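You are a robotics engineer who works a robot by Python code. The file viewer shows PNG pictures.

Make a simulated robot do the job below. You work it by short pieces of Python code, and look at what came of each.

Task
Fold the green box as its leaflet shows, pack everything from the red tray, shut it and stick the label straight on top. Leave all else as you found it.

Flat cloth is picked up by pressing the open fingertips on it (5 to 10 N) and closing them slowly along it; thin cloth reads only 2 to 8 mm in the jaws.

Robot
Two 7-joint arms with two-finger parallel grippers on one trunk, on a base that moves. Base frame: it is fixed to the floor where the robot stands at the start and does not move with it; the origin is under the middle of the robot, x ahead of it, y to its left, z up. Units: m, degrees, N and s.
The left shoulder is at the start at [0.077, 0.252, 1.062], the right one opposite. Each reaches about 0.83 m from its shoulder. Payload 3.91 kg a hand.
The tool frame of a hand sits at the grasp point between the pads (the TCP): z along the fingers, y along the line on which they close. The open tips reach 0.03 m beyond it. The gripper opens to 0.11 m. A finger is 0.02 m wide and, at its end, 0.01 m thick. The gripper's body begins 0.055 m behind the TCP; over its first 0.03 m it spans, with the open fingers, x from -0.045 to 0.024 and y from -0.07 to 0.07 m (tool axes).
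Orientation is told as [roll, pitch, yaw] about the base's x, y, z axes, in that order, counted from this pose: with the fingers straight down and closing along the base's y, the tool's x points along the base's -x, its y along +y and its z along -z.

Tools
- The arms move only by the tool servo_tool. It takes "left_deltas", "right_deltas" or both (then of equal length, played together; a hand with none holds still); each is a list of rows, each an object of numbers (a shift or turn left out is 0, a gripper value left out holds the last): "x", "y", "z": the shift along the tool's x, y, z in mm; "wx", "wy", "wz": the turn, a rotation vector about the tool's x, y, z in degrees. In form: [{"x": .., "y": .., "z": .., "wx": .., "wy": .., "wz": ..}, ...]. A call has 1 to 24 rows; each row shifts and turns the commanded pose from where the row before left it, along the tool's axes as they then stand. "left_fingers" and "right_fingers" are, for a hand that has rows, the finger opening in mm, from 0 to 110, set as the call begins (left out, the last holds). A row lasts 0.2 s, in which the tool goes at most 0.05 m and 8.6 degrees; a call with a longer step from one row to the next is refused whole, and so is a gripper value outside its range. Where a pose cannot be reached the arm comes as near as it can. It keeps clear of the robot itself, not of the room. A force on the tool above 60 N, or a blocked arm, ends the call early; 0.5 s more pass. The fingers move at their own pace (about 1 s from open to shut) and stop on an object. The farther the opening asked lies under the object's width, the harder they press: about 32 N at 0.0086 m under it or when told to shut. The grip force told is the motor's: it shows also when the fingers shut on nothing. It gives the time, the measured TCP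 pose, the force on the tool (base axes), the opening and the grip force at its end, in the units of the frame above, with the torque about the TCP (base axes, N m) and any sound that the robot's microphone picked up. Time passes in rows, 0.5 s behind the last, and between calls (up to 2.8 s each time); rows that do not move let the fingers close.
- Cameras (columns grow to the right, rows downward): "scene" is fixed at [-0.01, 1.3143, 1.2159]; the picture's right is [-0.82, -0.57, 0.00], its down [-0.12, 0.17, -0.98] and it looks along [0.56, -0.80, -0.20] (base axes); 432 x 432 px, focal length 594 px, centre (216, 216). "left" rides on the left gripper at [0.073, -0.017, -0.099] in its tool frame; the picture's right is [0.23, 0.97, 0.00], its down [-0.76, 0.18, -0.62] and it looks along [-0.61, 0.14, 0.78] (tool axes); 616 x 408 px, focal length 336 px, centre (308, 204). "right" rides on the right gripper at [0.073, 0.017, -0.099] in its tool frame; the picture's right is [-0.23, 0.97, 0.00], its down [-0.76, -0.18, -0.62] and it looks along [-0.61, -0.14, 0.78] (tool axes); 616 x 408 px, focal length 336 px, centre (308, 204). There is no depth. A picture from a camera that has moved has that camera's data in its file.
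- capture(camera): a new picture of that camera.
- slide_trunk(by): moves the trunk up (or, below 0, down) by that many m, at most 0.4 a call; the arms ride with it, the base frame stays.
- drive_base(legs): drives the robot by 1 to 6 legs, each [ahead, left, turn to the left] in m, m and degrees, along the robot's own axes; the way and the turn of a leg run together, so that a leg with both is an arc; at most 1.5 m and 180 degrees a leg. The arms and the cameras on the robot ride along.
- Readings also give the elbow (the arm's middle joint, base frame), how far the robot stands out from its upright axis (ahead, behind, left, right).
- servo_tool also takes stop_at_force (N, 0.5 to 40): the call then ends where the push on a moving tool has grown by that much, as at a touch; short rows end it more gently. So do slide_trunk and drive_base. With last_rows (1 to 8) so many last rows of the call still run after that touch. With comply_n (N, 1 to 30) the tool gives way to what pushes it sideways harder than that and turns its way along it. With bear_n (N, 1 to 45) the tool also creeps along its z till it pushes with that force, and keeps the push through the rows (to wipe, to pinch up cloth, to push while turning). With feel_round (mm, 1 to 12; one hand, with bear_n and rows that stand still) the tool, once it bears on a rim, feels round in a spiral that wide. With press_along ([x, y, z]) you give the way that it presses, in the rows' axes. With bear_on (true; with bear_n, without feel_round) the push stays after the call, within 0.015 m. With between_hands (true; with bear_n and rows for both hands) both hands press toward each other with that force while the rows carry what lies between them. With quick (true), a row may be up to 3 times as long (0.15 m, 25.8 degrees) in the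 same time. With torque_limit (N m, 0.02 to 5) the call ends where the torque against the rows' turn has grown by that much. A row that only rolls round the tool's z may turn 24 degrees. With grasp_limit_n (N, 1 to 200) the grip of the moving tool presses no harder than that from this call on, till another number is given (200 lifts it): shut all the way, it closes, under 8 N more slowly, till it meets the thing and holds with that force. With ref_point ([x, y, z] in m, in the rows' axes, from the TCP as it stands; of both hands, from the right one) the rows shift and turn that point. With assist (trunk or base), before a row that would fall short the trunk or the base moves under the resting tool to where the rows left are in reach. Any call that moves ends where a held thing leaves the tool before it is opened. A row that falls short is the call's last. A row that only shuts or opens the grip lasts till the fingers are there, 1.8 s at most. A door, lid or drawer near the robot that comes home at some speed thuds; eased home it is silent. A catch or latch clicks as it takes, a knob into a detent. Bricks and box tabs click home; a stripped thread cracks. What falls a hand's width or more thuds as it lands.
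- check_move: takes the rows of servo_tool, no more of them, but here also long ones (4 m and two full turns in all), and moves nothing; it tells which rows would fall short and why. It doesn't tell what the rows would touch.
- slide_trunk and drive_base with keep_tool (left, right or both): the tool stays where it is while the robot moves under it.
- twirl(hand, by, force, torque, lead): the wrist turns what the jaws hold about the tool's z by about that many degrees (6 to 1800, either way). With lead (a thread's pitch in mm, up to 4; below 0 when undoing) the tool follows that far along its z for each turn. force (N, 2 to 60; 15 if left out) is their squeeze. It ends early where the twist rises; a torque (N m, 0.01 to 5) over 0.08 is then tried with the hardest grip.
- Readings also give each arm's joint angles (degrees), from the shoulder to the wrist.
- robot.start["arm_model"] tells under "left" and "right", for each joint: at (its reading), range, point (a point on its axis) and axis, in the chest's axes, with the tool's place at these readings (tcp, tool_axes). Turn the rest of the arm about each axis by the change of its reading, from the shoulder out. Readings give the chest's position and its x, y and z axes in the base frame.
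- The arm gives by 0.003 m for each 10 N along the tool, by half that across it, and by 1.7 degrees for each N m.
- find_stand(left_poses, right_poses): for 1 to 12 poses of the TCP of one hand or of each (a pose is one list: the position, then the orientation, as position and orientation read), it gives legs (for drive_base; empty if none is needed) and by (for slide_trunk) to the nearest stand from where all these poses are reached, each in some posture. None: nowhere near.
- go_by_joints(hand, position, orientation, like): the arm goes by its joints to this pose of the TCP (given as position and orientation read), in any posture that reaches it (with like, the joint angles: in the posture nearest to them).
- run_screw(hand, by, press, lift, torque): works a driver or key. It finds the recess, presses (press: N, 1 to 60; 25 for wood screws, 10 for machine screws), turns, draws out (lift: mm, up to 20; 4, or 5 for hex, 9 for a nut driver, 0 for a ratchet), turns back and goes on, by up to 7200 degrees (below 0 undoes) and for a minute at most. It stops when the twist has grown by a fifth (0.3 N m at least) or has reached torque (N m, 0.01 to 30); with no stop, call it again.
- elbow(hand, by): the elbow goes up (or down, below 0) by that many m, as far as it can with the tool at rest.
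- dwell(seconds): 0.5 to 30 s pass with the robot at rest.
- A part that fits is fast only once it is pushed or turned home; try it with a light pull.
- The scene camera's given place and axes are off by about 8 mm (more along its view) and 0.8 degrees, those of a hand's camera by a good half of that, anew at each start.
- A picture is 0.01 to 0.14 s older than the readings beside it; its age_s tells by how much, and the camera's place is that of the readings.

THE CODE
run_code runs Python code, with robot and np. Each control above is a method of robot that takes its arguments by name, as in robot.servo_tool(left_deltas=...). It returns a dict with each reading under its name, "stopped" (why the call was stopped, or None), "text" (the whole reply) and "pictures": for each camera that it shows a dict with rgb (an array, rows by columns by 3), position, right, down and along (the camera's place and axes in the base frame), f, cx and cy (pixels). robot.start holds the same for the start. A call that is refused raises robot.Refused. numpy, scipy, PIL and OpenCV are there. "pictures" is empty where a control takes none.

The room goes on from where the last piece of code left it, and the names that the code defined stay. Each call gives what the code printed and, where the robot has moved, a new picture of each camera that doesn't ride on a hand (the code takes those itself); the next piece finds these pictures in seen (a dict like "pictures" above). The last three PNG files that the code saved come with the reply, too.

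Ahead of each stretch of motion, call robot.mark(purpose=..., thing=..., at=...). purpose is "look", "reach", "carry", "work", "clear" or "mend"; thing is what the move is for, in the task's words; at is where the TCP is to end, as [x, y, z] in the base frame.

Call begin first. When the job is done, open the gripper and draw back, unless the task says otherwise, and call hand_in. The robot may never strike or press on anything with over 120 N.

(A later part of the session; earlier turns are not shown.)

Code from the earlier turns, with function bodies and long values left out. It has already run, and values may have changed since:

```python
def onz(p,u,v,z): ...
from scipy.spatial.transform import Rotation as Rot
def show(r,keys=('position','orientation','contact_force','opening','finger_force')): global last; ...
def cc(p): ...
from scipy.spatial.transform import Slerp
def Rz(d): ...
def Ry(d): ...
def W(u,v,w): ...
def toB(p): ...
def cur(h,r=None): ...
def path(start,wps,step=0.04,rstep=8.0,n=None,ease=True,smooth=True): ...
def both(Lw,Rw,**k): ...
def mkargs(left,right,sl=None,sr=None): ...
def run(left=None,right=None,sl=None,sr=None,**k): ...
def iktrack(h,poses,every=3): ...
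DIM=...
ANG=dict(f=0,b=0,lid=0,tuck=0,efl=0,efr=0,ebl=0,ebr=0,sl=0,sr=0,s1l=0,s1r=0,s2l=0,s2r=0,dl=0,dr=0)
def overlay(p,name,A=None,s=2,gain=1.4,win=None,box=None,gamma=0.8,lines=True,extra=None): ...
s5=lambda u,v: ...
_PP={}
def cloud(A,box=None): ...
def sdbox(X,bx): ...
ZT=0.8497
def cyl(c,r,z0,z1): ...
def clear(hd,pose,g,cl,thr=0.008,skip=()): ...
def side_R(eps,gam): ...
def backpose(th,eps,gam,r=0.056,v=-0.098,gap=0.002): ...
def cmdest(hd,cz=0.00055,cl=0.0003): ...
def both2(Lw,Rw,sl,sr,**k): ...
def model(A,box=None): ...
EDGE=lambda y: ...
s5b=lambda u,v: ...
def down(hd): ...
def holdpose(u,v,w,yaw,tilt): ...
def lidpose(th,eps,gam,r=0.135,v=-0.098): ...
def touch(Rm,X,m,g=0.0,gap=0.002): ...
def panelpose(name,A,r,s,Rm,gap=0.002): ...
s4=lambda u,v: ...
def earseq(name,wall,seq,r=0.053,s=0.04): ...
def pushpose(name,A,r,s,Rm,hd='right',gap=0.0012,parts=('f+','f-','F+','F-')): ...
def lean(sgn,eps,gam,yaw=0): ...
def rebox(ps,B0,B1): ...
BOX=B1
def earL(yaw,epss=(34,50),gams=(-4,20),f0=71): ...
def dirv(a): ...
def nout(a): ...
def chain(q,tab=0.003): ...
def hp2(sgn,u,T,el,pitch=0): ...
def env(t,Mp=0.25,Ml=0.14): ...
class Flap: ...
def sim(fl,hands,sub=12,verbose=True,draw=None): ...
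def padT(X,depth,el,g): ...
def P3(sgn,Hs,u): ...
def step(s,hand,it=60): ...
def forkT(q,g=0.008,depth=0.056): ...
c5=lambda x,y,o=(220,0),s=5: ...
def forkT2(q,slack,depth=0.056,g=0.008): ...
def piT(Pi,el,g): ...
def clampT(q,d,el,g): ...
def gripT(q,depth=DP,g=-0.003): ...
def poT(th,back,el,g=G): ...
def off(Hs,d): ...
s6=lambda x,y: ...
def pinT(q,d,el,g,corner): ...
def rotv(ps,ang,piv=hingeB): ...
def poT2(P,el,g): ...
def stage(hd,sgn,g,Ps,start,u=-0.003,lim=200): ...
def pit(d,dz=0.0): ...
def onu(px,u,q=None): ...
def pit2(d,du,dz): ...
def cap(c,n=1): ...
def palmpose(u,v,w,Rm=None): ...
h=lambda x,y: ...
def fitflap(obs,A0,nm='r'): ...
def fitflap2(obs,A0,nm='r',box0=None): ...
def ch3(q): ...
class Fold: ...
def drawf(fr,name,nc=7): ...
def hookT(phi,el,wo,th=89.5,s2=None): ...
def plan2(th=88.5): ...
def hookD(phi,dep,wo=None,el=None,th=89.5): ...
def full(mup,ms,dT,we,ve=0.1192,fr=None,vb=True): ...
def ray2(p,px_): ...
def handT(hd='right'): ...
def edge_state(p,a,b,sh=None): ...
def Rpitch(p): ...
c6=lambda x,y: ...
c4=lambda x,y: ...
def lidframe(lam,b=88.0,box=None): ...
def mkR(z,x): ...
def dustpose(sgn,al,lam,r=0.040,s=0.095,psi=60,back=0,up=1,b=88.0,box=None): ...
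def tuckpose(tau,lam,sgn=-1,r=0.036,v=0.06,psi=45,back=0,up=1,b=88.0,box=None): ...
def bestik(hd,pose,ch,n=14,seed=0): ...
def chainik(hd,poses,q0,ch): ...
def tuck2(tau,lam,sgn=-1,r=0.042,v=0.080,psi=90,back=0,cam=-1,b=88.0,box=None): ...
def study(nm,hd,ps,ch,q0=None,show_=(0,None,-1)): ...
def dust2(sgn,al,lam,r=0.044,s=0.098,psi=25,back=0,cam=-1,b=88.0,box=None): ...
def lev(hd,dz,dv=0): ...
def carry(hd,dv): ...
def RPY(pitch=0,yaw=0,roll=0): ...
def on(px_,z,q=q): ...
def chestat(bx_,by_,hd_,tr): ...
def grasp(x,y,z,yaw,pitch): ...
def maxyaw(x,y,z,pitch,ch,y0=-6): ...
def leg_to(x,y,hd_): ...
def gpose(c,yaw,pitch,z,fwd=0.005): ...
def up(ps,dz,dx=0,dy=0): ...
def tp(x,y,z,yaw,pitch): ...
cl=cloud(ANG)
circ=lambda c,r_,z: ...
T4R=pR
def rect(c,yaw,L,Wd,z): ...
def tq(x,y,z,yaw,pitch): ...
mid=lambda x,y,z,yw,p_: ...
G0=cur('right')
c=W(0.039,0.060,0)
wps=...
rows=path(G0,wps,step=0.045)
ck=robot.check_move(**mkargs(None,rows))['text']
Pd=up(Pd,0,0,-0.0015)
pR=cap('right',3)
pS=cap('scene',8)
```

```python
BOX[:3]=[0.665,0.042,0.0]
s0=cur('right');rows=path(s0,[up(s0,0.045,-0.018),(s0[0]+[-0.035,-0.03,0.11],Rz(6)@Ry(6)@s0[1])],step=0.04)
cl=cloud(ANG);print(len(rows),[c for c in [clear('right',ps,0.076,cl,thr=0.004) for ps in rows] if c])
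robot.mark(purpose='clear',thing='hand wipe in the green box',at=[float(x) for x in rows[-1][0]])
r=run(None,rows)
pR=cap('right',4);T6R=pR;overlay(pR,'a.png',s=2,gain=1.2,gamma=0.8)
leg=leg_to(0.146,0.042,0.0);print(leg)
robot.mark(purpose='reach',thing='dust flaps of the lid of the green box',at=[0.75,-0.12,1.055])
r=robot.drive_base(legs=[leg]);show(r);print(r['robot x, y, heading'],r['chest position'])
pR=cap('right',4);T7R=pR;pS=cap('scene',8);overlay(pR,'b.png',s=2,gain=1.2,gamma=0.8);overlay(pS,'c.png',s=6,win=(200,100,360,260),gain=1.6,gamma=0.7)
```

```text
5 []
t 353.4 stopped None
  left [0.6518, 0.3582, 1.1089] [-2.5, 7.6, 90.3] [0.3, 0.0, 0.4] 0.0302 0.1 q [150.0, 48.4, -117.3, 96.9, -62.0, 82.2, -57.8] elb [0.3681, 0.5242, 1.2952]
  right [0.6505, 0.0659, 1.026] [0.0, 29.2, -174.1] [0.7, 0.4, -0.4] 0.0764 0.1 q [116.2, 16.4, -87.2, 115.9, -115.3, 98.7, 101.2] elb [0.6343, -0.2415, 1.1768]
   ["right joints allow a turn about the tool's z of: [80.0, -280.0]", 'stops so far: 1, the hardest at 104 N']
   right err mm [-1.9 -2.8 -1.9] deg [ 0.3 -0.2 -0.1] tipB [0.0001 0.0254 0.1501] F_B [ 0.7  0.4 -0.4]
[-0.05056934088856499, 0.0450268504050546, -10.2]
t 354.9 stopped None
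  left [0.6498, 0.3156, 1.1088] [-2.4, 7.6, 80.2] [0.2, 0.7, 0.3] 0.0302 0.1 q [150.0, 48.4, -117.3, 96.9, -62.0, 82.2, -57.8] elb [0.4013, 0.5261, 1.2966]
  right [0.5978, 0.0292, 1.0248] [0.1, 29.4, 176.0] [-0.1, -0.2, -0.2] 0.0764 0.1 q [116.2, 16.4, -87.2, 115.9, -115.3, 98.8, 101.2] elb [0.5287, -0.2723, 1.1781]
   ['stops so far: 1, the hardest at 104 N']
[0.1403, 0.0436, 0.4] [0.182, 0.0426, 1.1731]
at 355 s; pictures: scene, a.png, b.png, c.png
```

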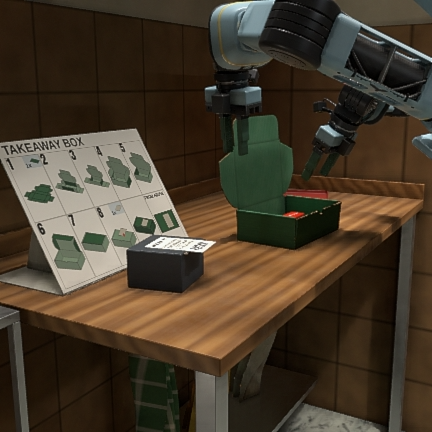

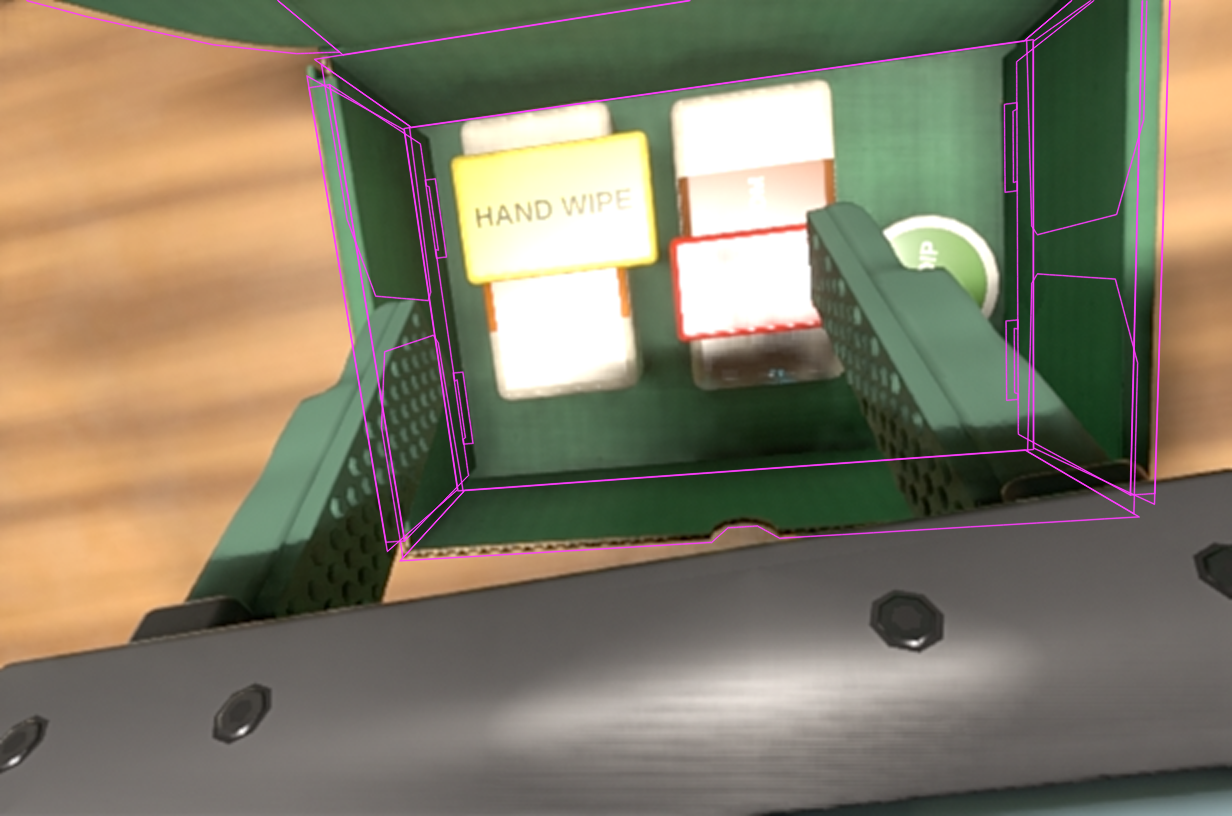

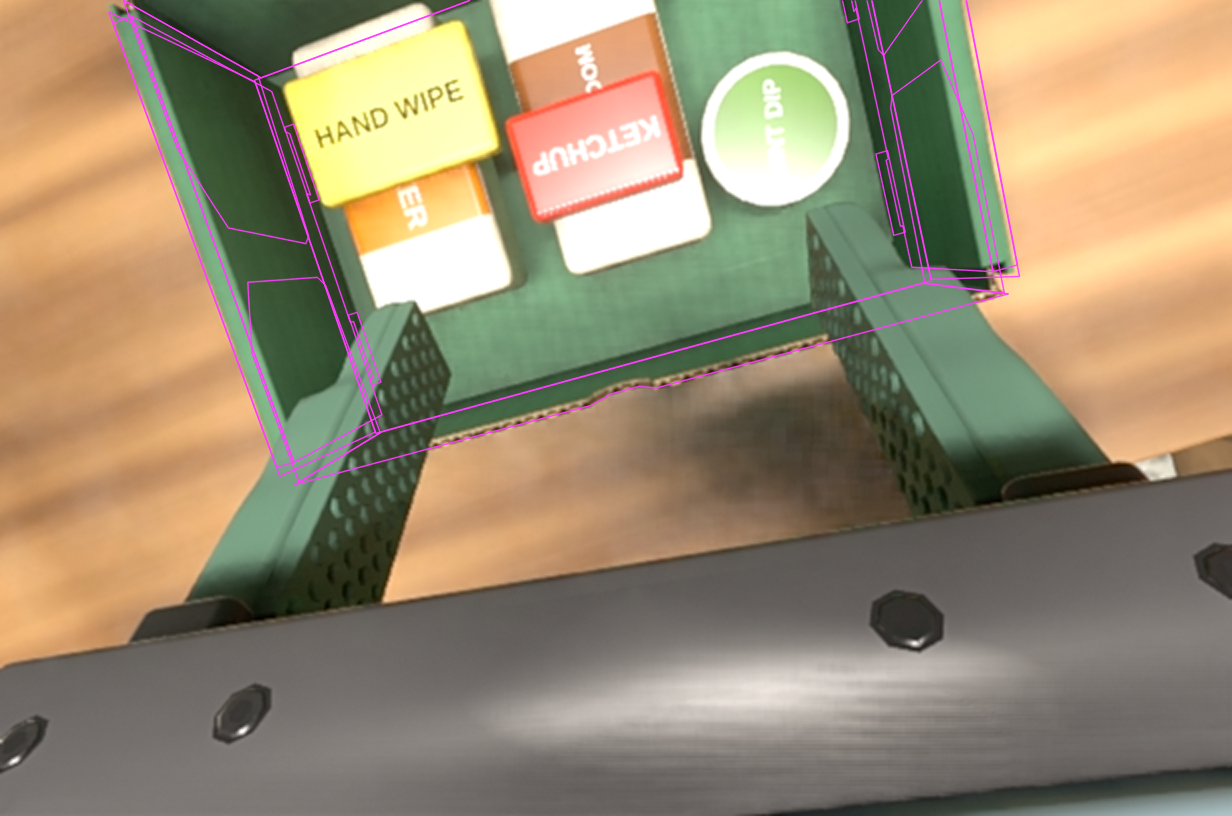

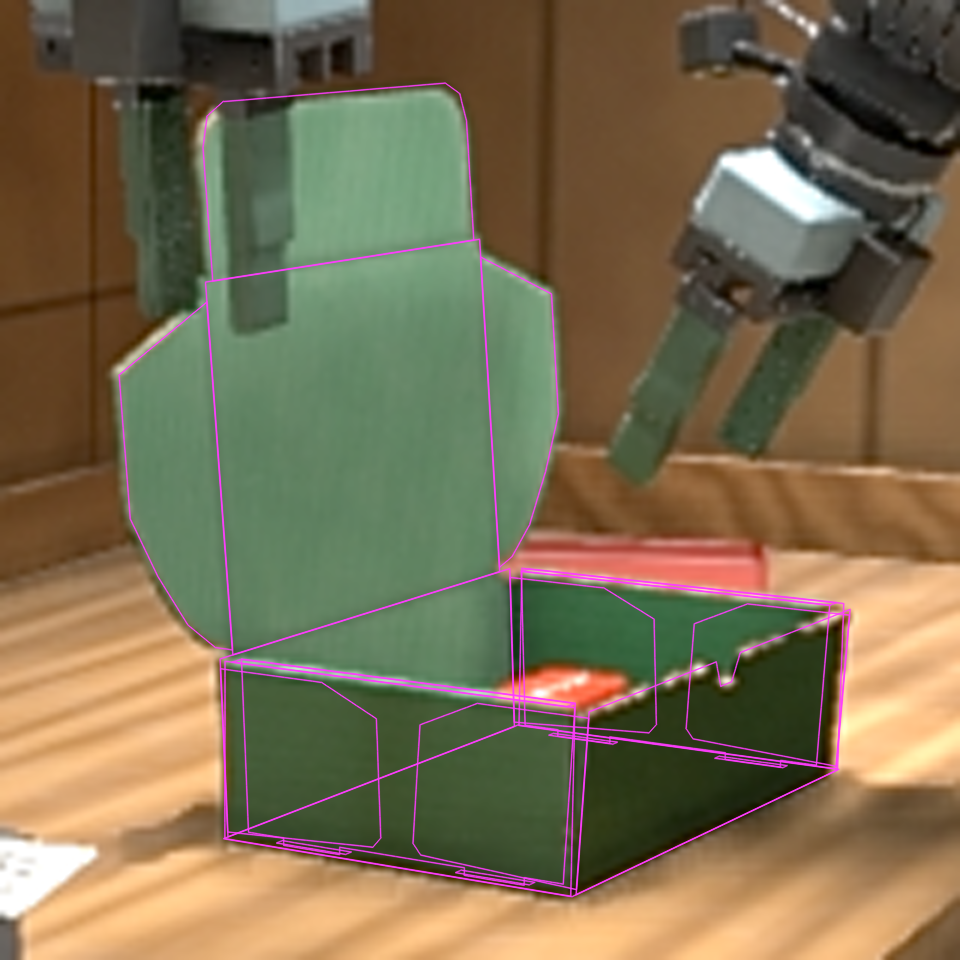

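```python
for p,pts in [(T6R,{'Lin':[(333,95),(372,305)],'Lout':[(308,70),(355,340)],'Rin':[(1130,5),(1123,440)],'Rout':[(1160,5),(1152,460)],'front':[(410,552),(700,538),(790,532)],'hinge':[(350,50),(650,4)]}),
              (T7R,{'Lin':[(140,27),(285,418)],'Lout':[(110,10),(270,450)],'Rin':[(930,3),(985,262)],'Rout':[(965,3),(1013,262)],'front':[(440,442),(590,402),(820,340)]})]:
    q=cc(p);print(toB(q['position']))
    for k,v in pts.items(): print(' ',k,[np.round(toB(onz(q,*h(*x),ZT+(0.0725 if k=='front' else 0.074 if k=='hinge' else 0.075)))[:2]*1000,1) for x in v])
overlay(T6R,'a.png',s=6,win=(130,0,250,150),gain=2.0,gamma=0.7,lines=False);overlay(T6R,'b.png',s=5,win=(480,0,616,260),gain=2.5,gamma=0.7,lines=False)
```

```text
[0.0015 0.0118 0.2844]
  Lin [array([ 70.7, 114.5]), array([  6.6, 113. ])]
  Lout [array([ 78.9, 121.2]), array([ -4. , 120.7])]
  Rin [array([  63.5, -111.6]), array([ -56.2, -112.2])]
  Rout [array([  62.5, -119.1]), array([ -63. , -120.4])]
  front [array([-78.5, 115. ]), array([-79.8,  14.9]), array([-79.6, -14.2])]
  hinge [array([ 83. , 107.3]), array([82.6, 15.8])]
[-0.0539 -0.0286  0.2847]
  Lin [array([ 69.8, 113.4]), array([-58.4, 112.3])]
  Lout [array([ 77.4, 121. ]), array([-67.4, 121.7])]
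  Rin [array([   2.5, -112.4]), array([ -70.4, -113.2])]
  Rout [array([  -0.4, -121.2]), array([ -72.6, -120.7])]
  front [array([-80.2,  63.7]), array([-80.3,  10.9]), array([-80.2, -63.5])]
at 355 s; pictures: a.png, b.png
```

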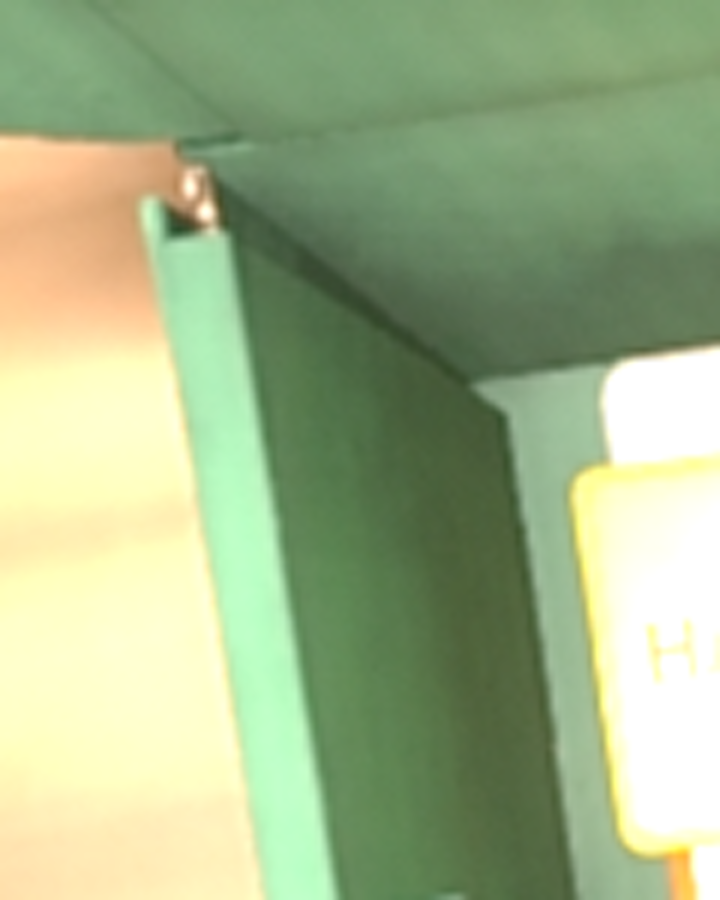

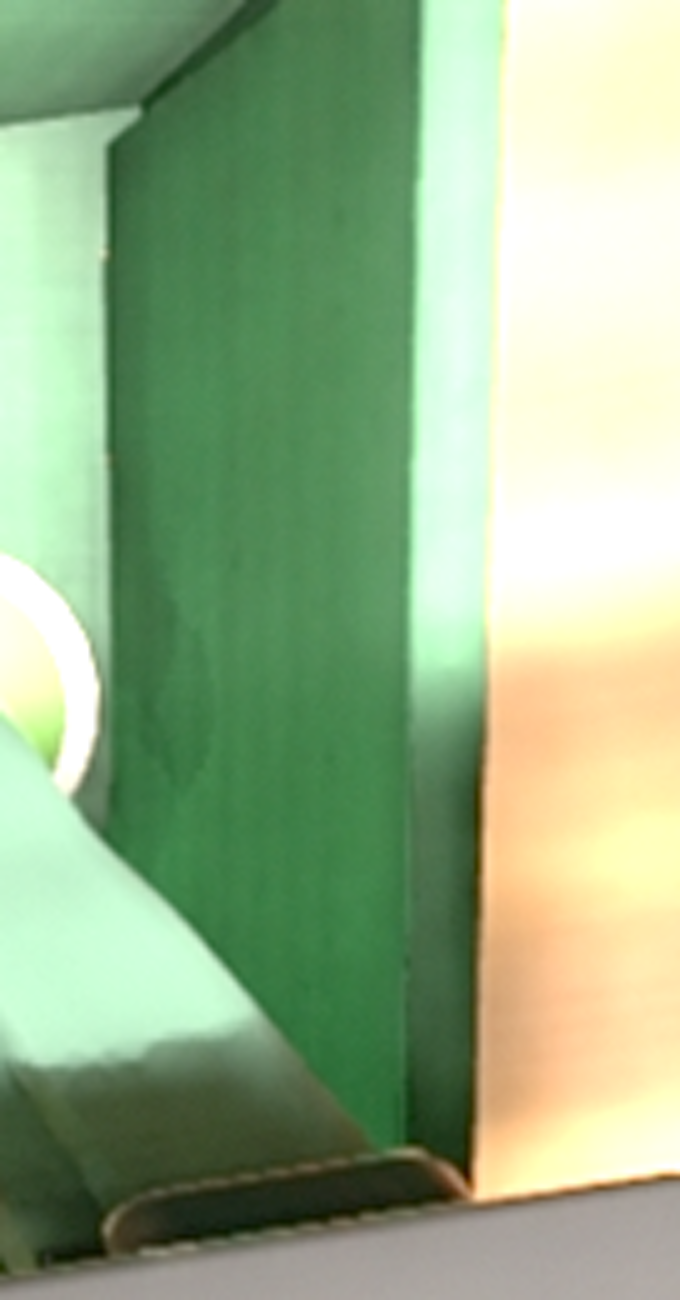

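```python
BOX[:3]=[0.667,0.0425,np.radians(0.4)];ANG.update(b=86.4,f=86.8,lid=-0.4)
def DPose(sgn,al,lam,back=0,b=86.4,psi=16,r=0.044,s=0.102): return dust2(sgn,al,lam,r=r,s=s,psi=psi,back=back,b=b)
def angs(al=0,lam=-4,tau=0,b=86.4,alr=None): return dict(ANG,b=b,lid=lam+90-b,dl=al,dr=al if alr is None else alr,tuck=tau)
GL,GR=DPose(1,0,-4),DPose(-1,0,-4);PLp,PRp=DPose(1,0,-4,0.05),DPose(-1,0,-4,0.05)
sR=cur('right');sL=cur('left')
def slerp(a,b,t): return Slerp([0,1],Rot.from_matrix([a,b]))(t).as_matrix()
Rw=[(np.array([0.62,-0.08,1.075]),slerp(sR[1],PRp[1],0.4)),(np.array([0.69,-0.145,1.11]),slerp(sR[1],PRp[1],0.8)),PRp]
Lw=[(np.array([0.72,0.255,1.12]),slerp(sL[1],PLp[1],0.7)),PLp]
a,b=both(Lw,Rw,step=0.04);cl=cloud(angs());print(len(a))
print([c for c in [clear('left',ps,0.03,cl,thr=0.012) for ps in a+[GL]] if c]);print([c for c in [clear('right',ps,0.03,cl,thr=0.012) for ps in b+[GR]] if c])
FA=[(a_,-4+4*min(a_/60,1),86.4) for a_ in (4,11,19,27,35,43,51,59,67,75,83,90,95)]+[(96,l,bb) for l,bb in ((5,87),(12,88),(19,89),(26,89.5),(33,89.5),(39,89.5),(43,89.5))]
FL=[DPose(1,a_,l,b=bb) for a_,l,bb in FA];FR=[DPose(-1,a_,l,b=bb) for a_,l,bb in FA]
for (a_,l,bb),pl_,pr_ in list(zip(FA,FL,FR))[::2]+[(FA[-1],FL[-1],FR[-1])]:
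    c_=cloud(angs(a_,l,b=bb));print(a_,l,clear('left',pl_,0.003,c_,thr=0.008,skip=('dl',)),clear('right',pr_,0.003,c_,thr=0.008,skip=('dr',)))
iktrack('left',a+[GL]+FL,4);iktrack('right',b+[GR]+FR,4)
sub=lambda x:x[1::2]
print(robot.check_move(**mkargs(a[2::3]+[GL]+sub(FL),b[2::3]+[GR]+sub(FR)))['text'])
```

```text
13
[]
[]
4 -3.7333333333333334 [] []
19 -2.7333333333333334 [] []
35 -1.6666666666666665 [] []
51 -0.6000000000000001 [] []
67 0 [] []
83 0 [] []
95 0 [] []
96 12 [] []
96 26 [] []
96 39 [] []
96 43 [] []
0 [ 150.   48. -117.   96.  -61.   82.  -58.] 0.0 0.0 [0.4  0.52 1.3 ]
4 [ 146.   39. -115.   84.  -56.   83.  -57.] 0.0 0.0 [0.44 0.49 1.3 ]
8 [ 141.   31. -114.   71.  -52.   84.  -58.] 0.0 0.0 [0.47 0.44 1.29]
12 [ 136.   24. -113.   59.  -50.   85.  -59.] 0.0 0.0 [0.49 0.4  1.27]
16 [ 139.   28. -119.   78.  -55.   68.  -32.] 0.0 0.0 [0.48 0.43 1.28]
20 [ 149.   27. -129.   93.  -62.   55.   13.] 0.0 0.0 [0.46 0.43 1.33]
24 [ 156.   16. -136.   97.  -62.   51.   53.] 0.0 0.0 [0.45 0.37 1.37]
28 [ 165.    7. -145.  111.  -79.   37.   92.] 0.0 0.0 [0.43 0.32 1.41]
32 [ 155.    4. -143.  132. -140.   66.  152.] 0.0 0.0 [0.47 0.3  1.36]
33 [ 152.    2. -144.  133. -144.   73.  156.] 0.0 0.0 [0.48 0.29 1.35]
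0 [ 117.   20.  -87.  118. -115.   97.   97.] 0.0 0.0 [ 0.53 -0.29  1.18]
4 [118.  41. -79. 120. -99.  85.  48.] 0.0 0.0 [ 0.47 -0.4   1.19]
8 [117.  45. -73. 100. -82.  89.  -6.] 0.0 0.0 [ 0.46 -0.42  1.19]
12 [119.  25. -75.  59. -79. 101. -52.] 0.0 0.0 [ 0.51 -0.32  1.2 ]
16 [114.  32. -77.  77. -84.  90. -24.] 0.0 0.0 [ 0.5  -0.36  1.17]
20 [115.  35. -79.  93. -93.  87.  19.] 0.0 0.0 [ 0.49 -0.38  1.18]
24 [ 117.   30.  -81.   97. -100.   92.   59.] 0.0 0.0 [ 0.5  -0.35  1.18]
28 [ 116.   31.  -84.  111. -114.   92.   85.] 0.0 0.0 [ 0.5  -0.35  1.18]
32 [ 109.   33.  -98.  133. -154.   97.  106.] 0.0 0.0 [ 0.5  -0.36  1.13]
33 [ 107.   32. -101.  134. -161.   99.  108.] 0.0 0.0 [ 0.5  -0.36  1.12]
every row is in reach
at 355 s; pictures: scene
```

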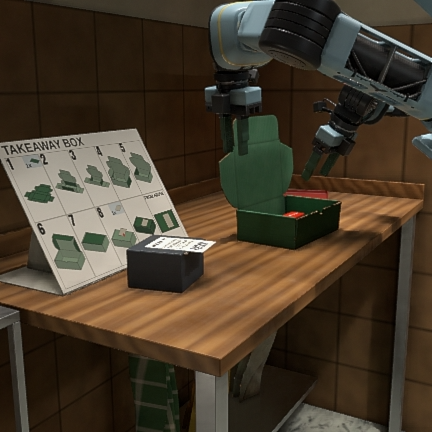

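```python
robot.mark(purpose='reach',thing='dust flaps of the lid of the green box',at=[float(x) for x in GR[0]])
r=run(a,b,left_fingers=30,right_fingers=30)
pR=cap('right',4);pL=cap('left',4);pS=cap('scene',6)
A=angs();overlay(pR,'a.png',A=A,s=2,gain=1.3,gamma=0.8);overlay(pL,'b.png',A=A,s=2,gain=1.5,gamma=0.8);overlay(pS,'c.png',A=A,s=5,win=(180,60,360,260),gain=1.6,gamma=0.7)
```

```text
t 358.0 stopped None
  left [0.7613, 0.218, 1.1028] [4.0, 15.7, 91.4] [0.0, -0.8, 0.2] 0.0302 0.0 q [135.6, 23.5, -111.0, 58.2, -51.5, 85.7, -58.9] elb [0.4959, 0.4042, 1.2712]
  right [0.7626, -0.1353, 1.102] [-4.4, 16.1, -90.8] [0.6, -0.5, 0.0] 0.0313 0.1 q [119.2, 25.2, -75.7, 57.8, -78.9, 100.7, -53.2] elb [0.5137, -0.3218, 1.1974]
   ["left joints allow a turn about the tool's z of: [120.0, -240.0]", "right joints allow a turn about the tool's z of: [230.0, -120.0]", 'stops so far: 1, the hardest at 104 N']
   left err mm [ 0.5 -0.9  0.8] deg [ 0.3 -0.1 -0.1] tipB [0.0936 0.1667 0.2243] F_B [-0.  -0.8  0.2]
   right err mm [-0.7 -2.7 -0. ] deg [0.1 0.2 0. ] tipB [ 0.0922 -0.1701  0.2236] F_B [ 0.6 -0.5  0. ]
at 358 s; pictures: scene, a.png, b.png, c.png
```

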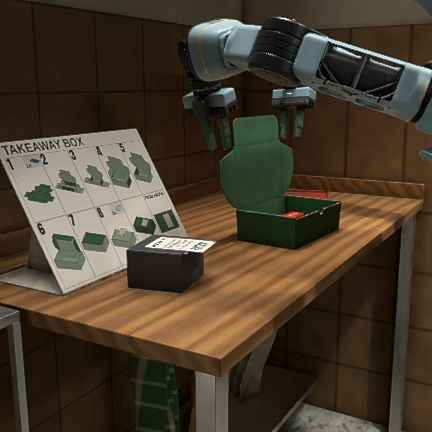

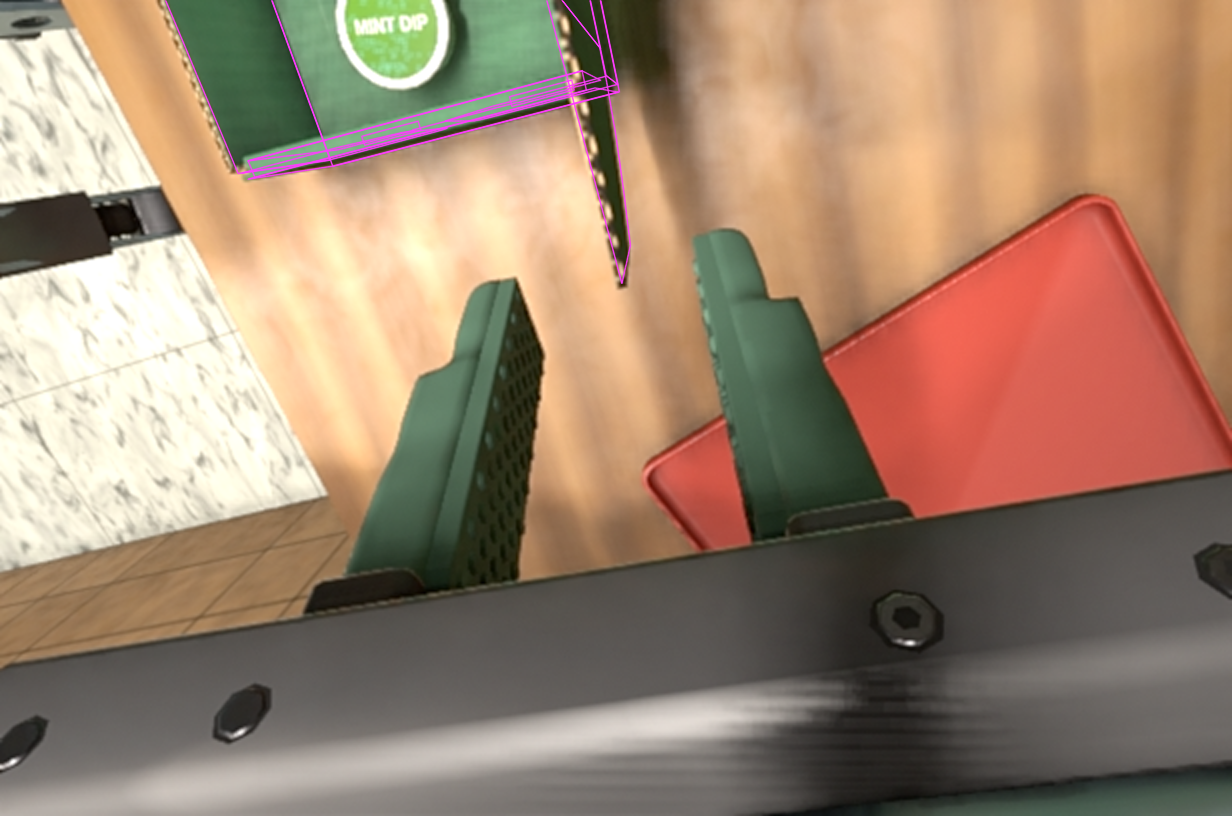

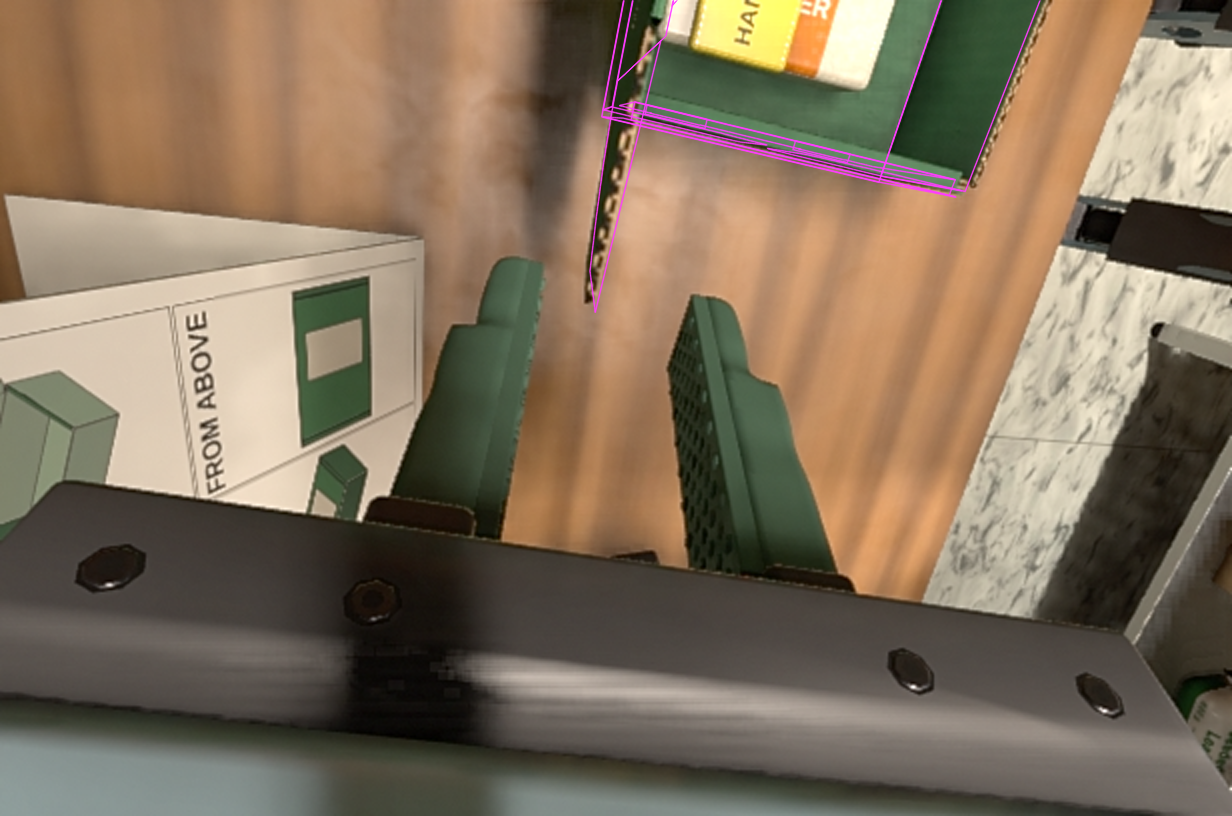

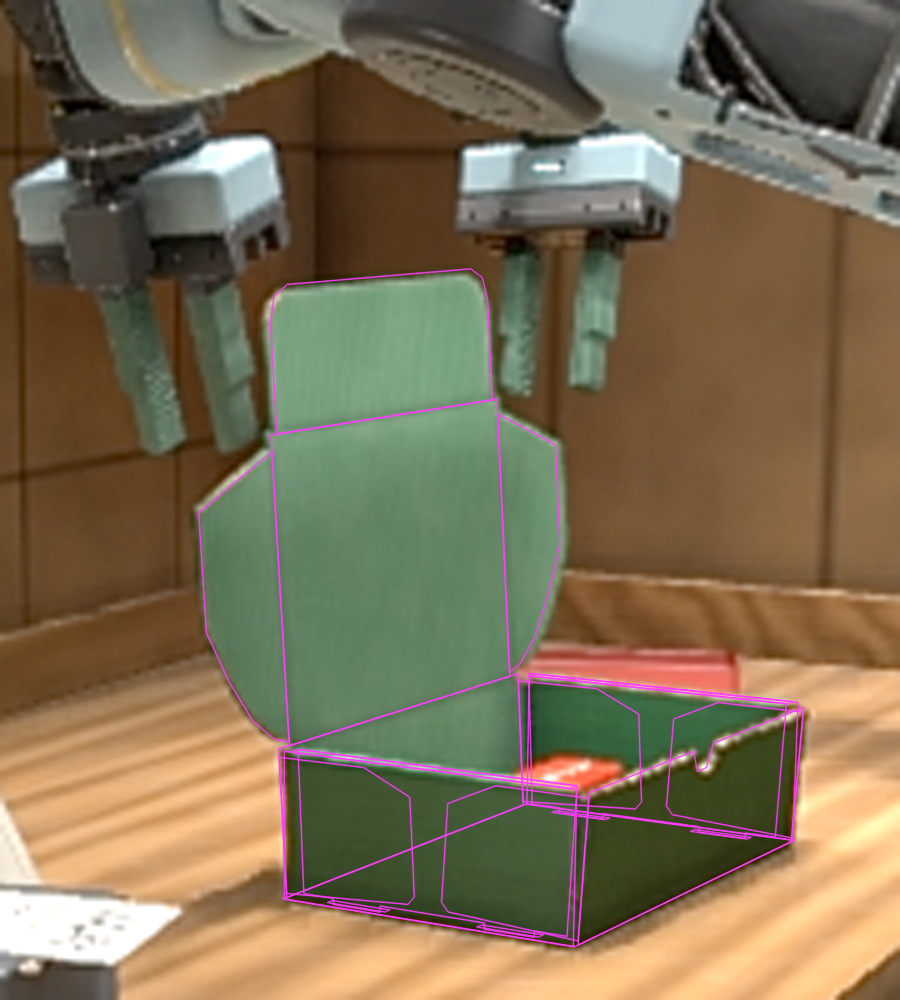

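```python
T8L=pL
oL=np.array([0.0012,-0.002,0]);oR=np.array([0.0005,0,0])
sh=lambda ps,o:(ps[0]+o,ps[1])
a=[sh(DPose(1,0,-4,bk),oL) for bk in (0.03,0.008,0)];b=[sh(DPose(-1,0,-4,bk),oR) for bk in (0.03,0.008,0)]
r=run(a,b)
r=run([cur('left')],[cur('right')],left_fingers=0,right_fingers=0,grasp_limit_n=25)
pR=cap('right',3);pL=cap('left',3)
overlay(pR,'a.png',A=A,s=2,gain=1.3,gamma=0.8);overlay(pL,'b.png',A=A,s=2,gain=1.5,gamma=0.8)
```

```text
t 359.6 stopped None
  left [0.7584, 0.2028, 1.0529] [4.1, 16.2, 91.9] [-0.9, -0.4, 0.2] 0.0302 0.1 q [131.9, 23.8, -112.7, 62.5, -52.4, 79.0, -57.0] elb [0.5039, 0.4078, 1.253]
  right [0.7602, -0.1163, 1.0535] [-4.1, 15.9, -90.6] [0.4, -0.1, -0.3] 0.0323 0.1 q [114.2, 25.4, -76.8, 62.3, -80.7, 95.4, -51.0] elb [0.5129, -0.3242, 1.1748]
   ["left joints allow a turn about the tool's z of: [120.0, -240.0]", "right joints allow a turn about the tool's z of: [220.0, -120.0]", 'stops so far: 1, the hardest at 104 N']
   left err mm [-0.3 -0.3 -1.2] deg [-0.2 -0.1  0.4] tipB [0.0906 0.1513 0.1745] F_B [-0.9 -0.4  0.2]
   right err mm [-0.1  2.5 -0.6] deg [-0.1 -0.1  0.1] tipB [ 0.0901 -0.1512  0.175 ] F_B [ 0.4 -0.1 -0.3]
t 360.9 stopped None
  left [0.7583, 0.203, 1.053] [4.2, 16.2, 91.9] [0.2, 0.5, 1.0] 0.0023 31.7 q [131.9, 23.8, -112.7, 62.5, -52.4, 79.0, -57.0] elb [0.5039, 0.4078, 1.253]
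  right [0.7598, -0.1163, 1.0535] [-4.4, 15.9, -90.5] [-1.0, 0.0, 0.5] 0.0019 32.0 q [114.2, 25.4, -76.8, 62.1, -80.6, 95.6, -51.2] elb [0.5156, -0.3224, 1.1754]
   ["left joints allow a turn about the tool's z of: [120.0, -240.0]", "right joints allow a turn about the tool's z of: [220.0, -120.0]", 'stops so far: 1, the hardest at 104 N']
   left err mm [-0.1  0.2  0.1] deg [-0.   0.1 -0. ] tipB [0.0904 0.1515 0.1746] F_B [0.2 0.5 1. ]
   right err mm [-0.4  0.   0. ] deg [0.  0.3 0.2] tipB [ 0.0895 -0.1512  0.175 ] F_B [-1.   0.   0.5]
at 361 s; pictures: scene, a.png, b.png
```

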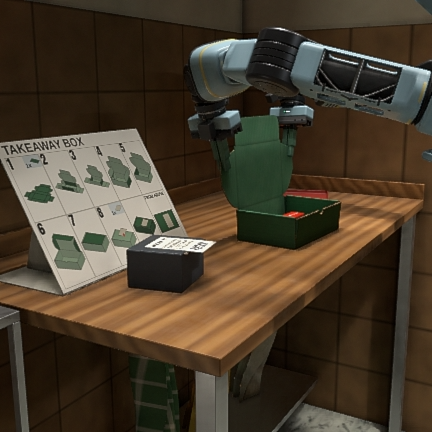

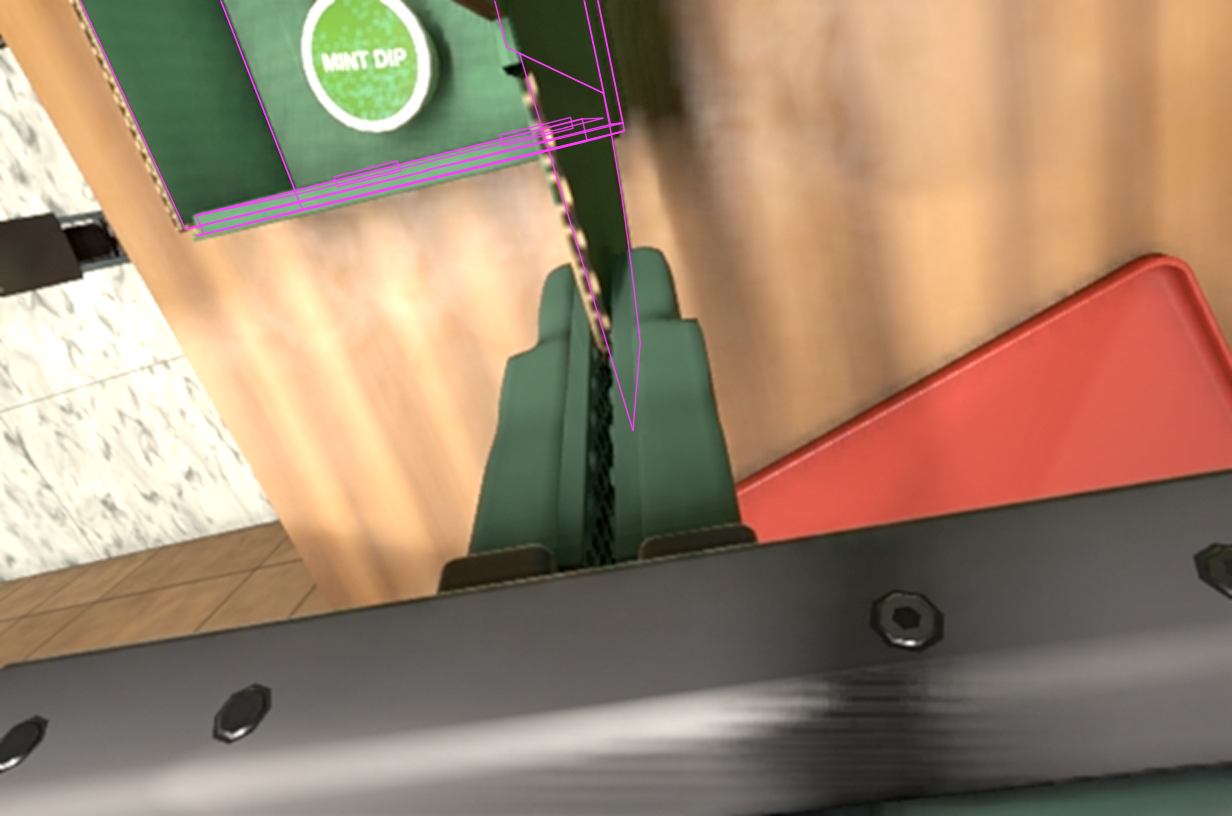

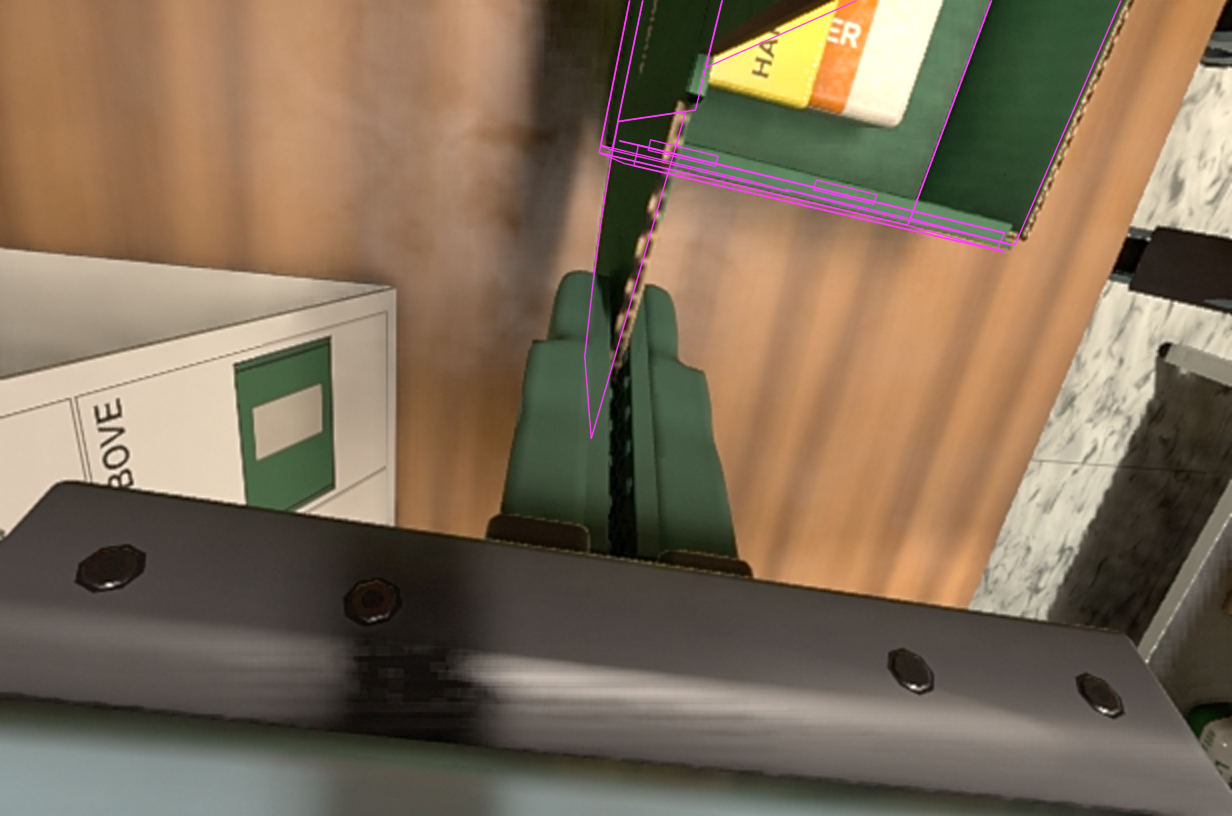

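```python
def follow(F0,F1,ps):
    Q=F1[1]@F0[1].T;return (F1[0]+Q@(ps[0]-F0[0]),Q@ps[1])
L0,R0_=cur('left'),cur('right')
fL=lambda a_,l,bb:follow(sh(DPose(1,0,-4),oL),sh(DPose(1,a_,l,b=bb),oL),L0)
fR=lambda a_,l,bb:follow(sh(DPose(-1,0,-4),oR),sh(DPose(-1,a_,l,b=bb),oR),R0_)
FA=[(a_,-4+5*min(a_/80,1),86.4) for a_ in (4,11,19,27,35,43,51,59,67,75,83,91,97)]
a=[fL(*x) for x in FA];b=[fR(*x) for x in FA]
FB=[(97,l,bb) for l,bb in ((5,87),(12,88),(19,89),(26,89.5),(33,89.5),(39,89.5),(43,89.5))]
print(robot.check_move(**mkargs(a+[fL(*x) for x in FB],b+[fR(*x) for x in FB]))['text'])
robot.mark(purpose='work',thing='dust flaps of the lid: fold them in',at=[float(x) for x in b[-1][0]])
r=run(a,b);cmdL,cmdR=a[-1],b[-1];print(r['left_ft_torque'],r['right_ft_torque'])
pR=cap('right',3);pL=cap('left',3);pS=cap('scene',4);A=angs(97,1)
overlay(pR,'a.png',A=A,s=2,gain=1.3,gamma=0.8);overlay(pL,'b.png',A=A,s=2,gain=1.5,gamma=0.8);overlay(pS,'c.png',A=A,s=5,win=(180,60,360,260),gain=1.6,gamma=0.7)
```

```text
every row is in reach
t 363.9 stopped None
  left [0.6966, 0.1448, 1.054] [0.1, 17.4, -172.6] [0.2, 2.8, 0.9] 0.0024 31.6 q [147.2, 19.2, -122.6, 95.6, -76.8, 64.2, 75.7] elb [0.4761, 0.3826, 1.3259]
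  right [0.7018, -0.0616, 1.055] [-0.3, 17.1, 173.2] [-0.9, -3.7, 1.3] 0.0022 32.1 q [119.5, 26.8, -85.2, 95.4, -101.0, 92.2, 75.0] elb [0.5128, -0.331, 1.1976]
   ["left joints allow a turn about the tool's z of: [250.0, -110.0]", "right joints allow a turn about the tool's z of: [100.0, -240.0]", 'stops so far: 1, the hardest at 104 N']
   left err mm [0.6 1.1 1.6] deg [ 0.1 -0.1 -0.4] tipB [0.0392 0.1031 0.1757] F_B [0.2 2.8 0.9]
   right err mm [ 2.6 -1.1  2.1] deg [-0.1 -0.2 -0.4] tipB [ 0.0428 -0.1053  0.1766] F_B [-0.9 -3.7  1.3]
[0.13, -0.04, 0.01] [-0.09, 0.01, -0.08]
at 364 s; pictures: scene, a.png, b.png, c.png
```

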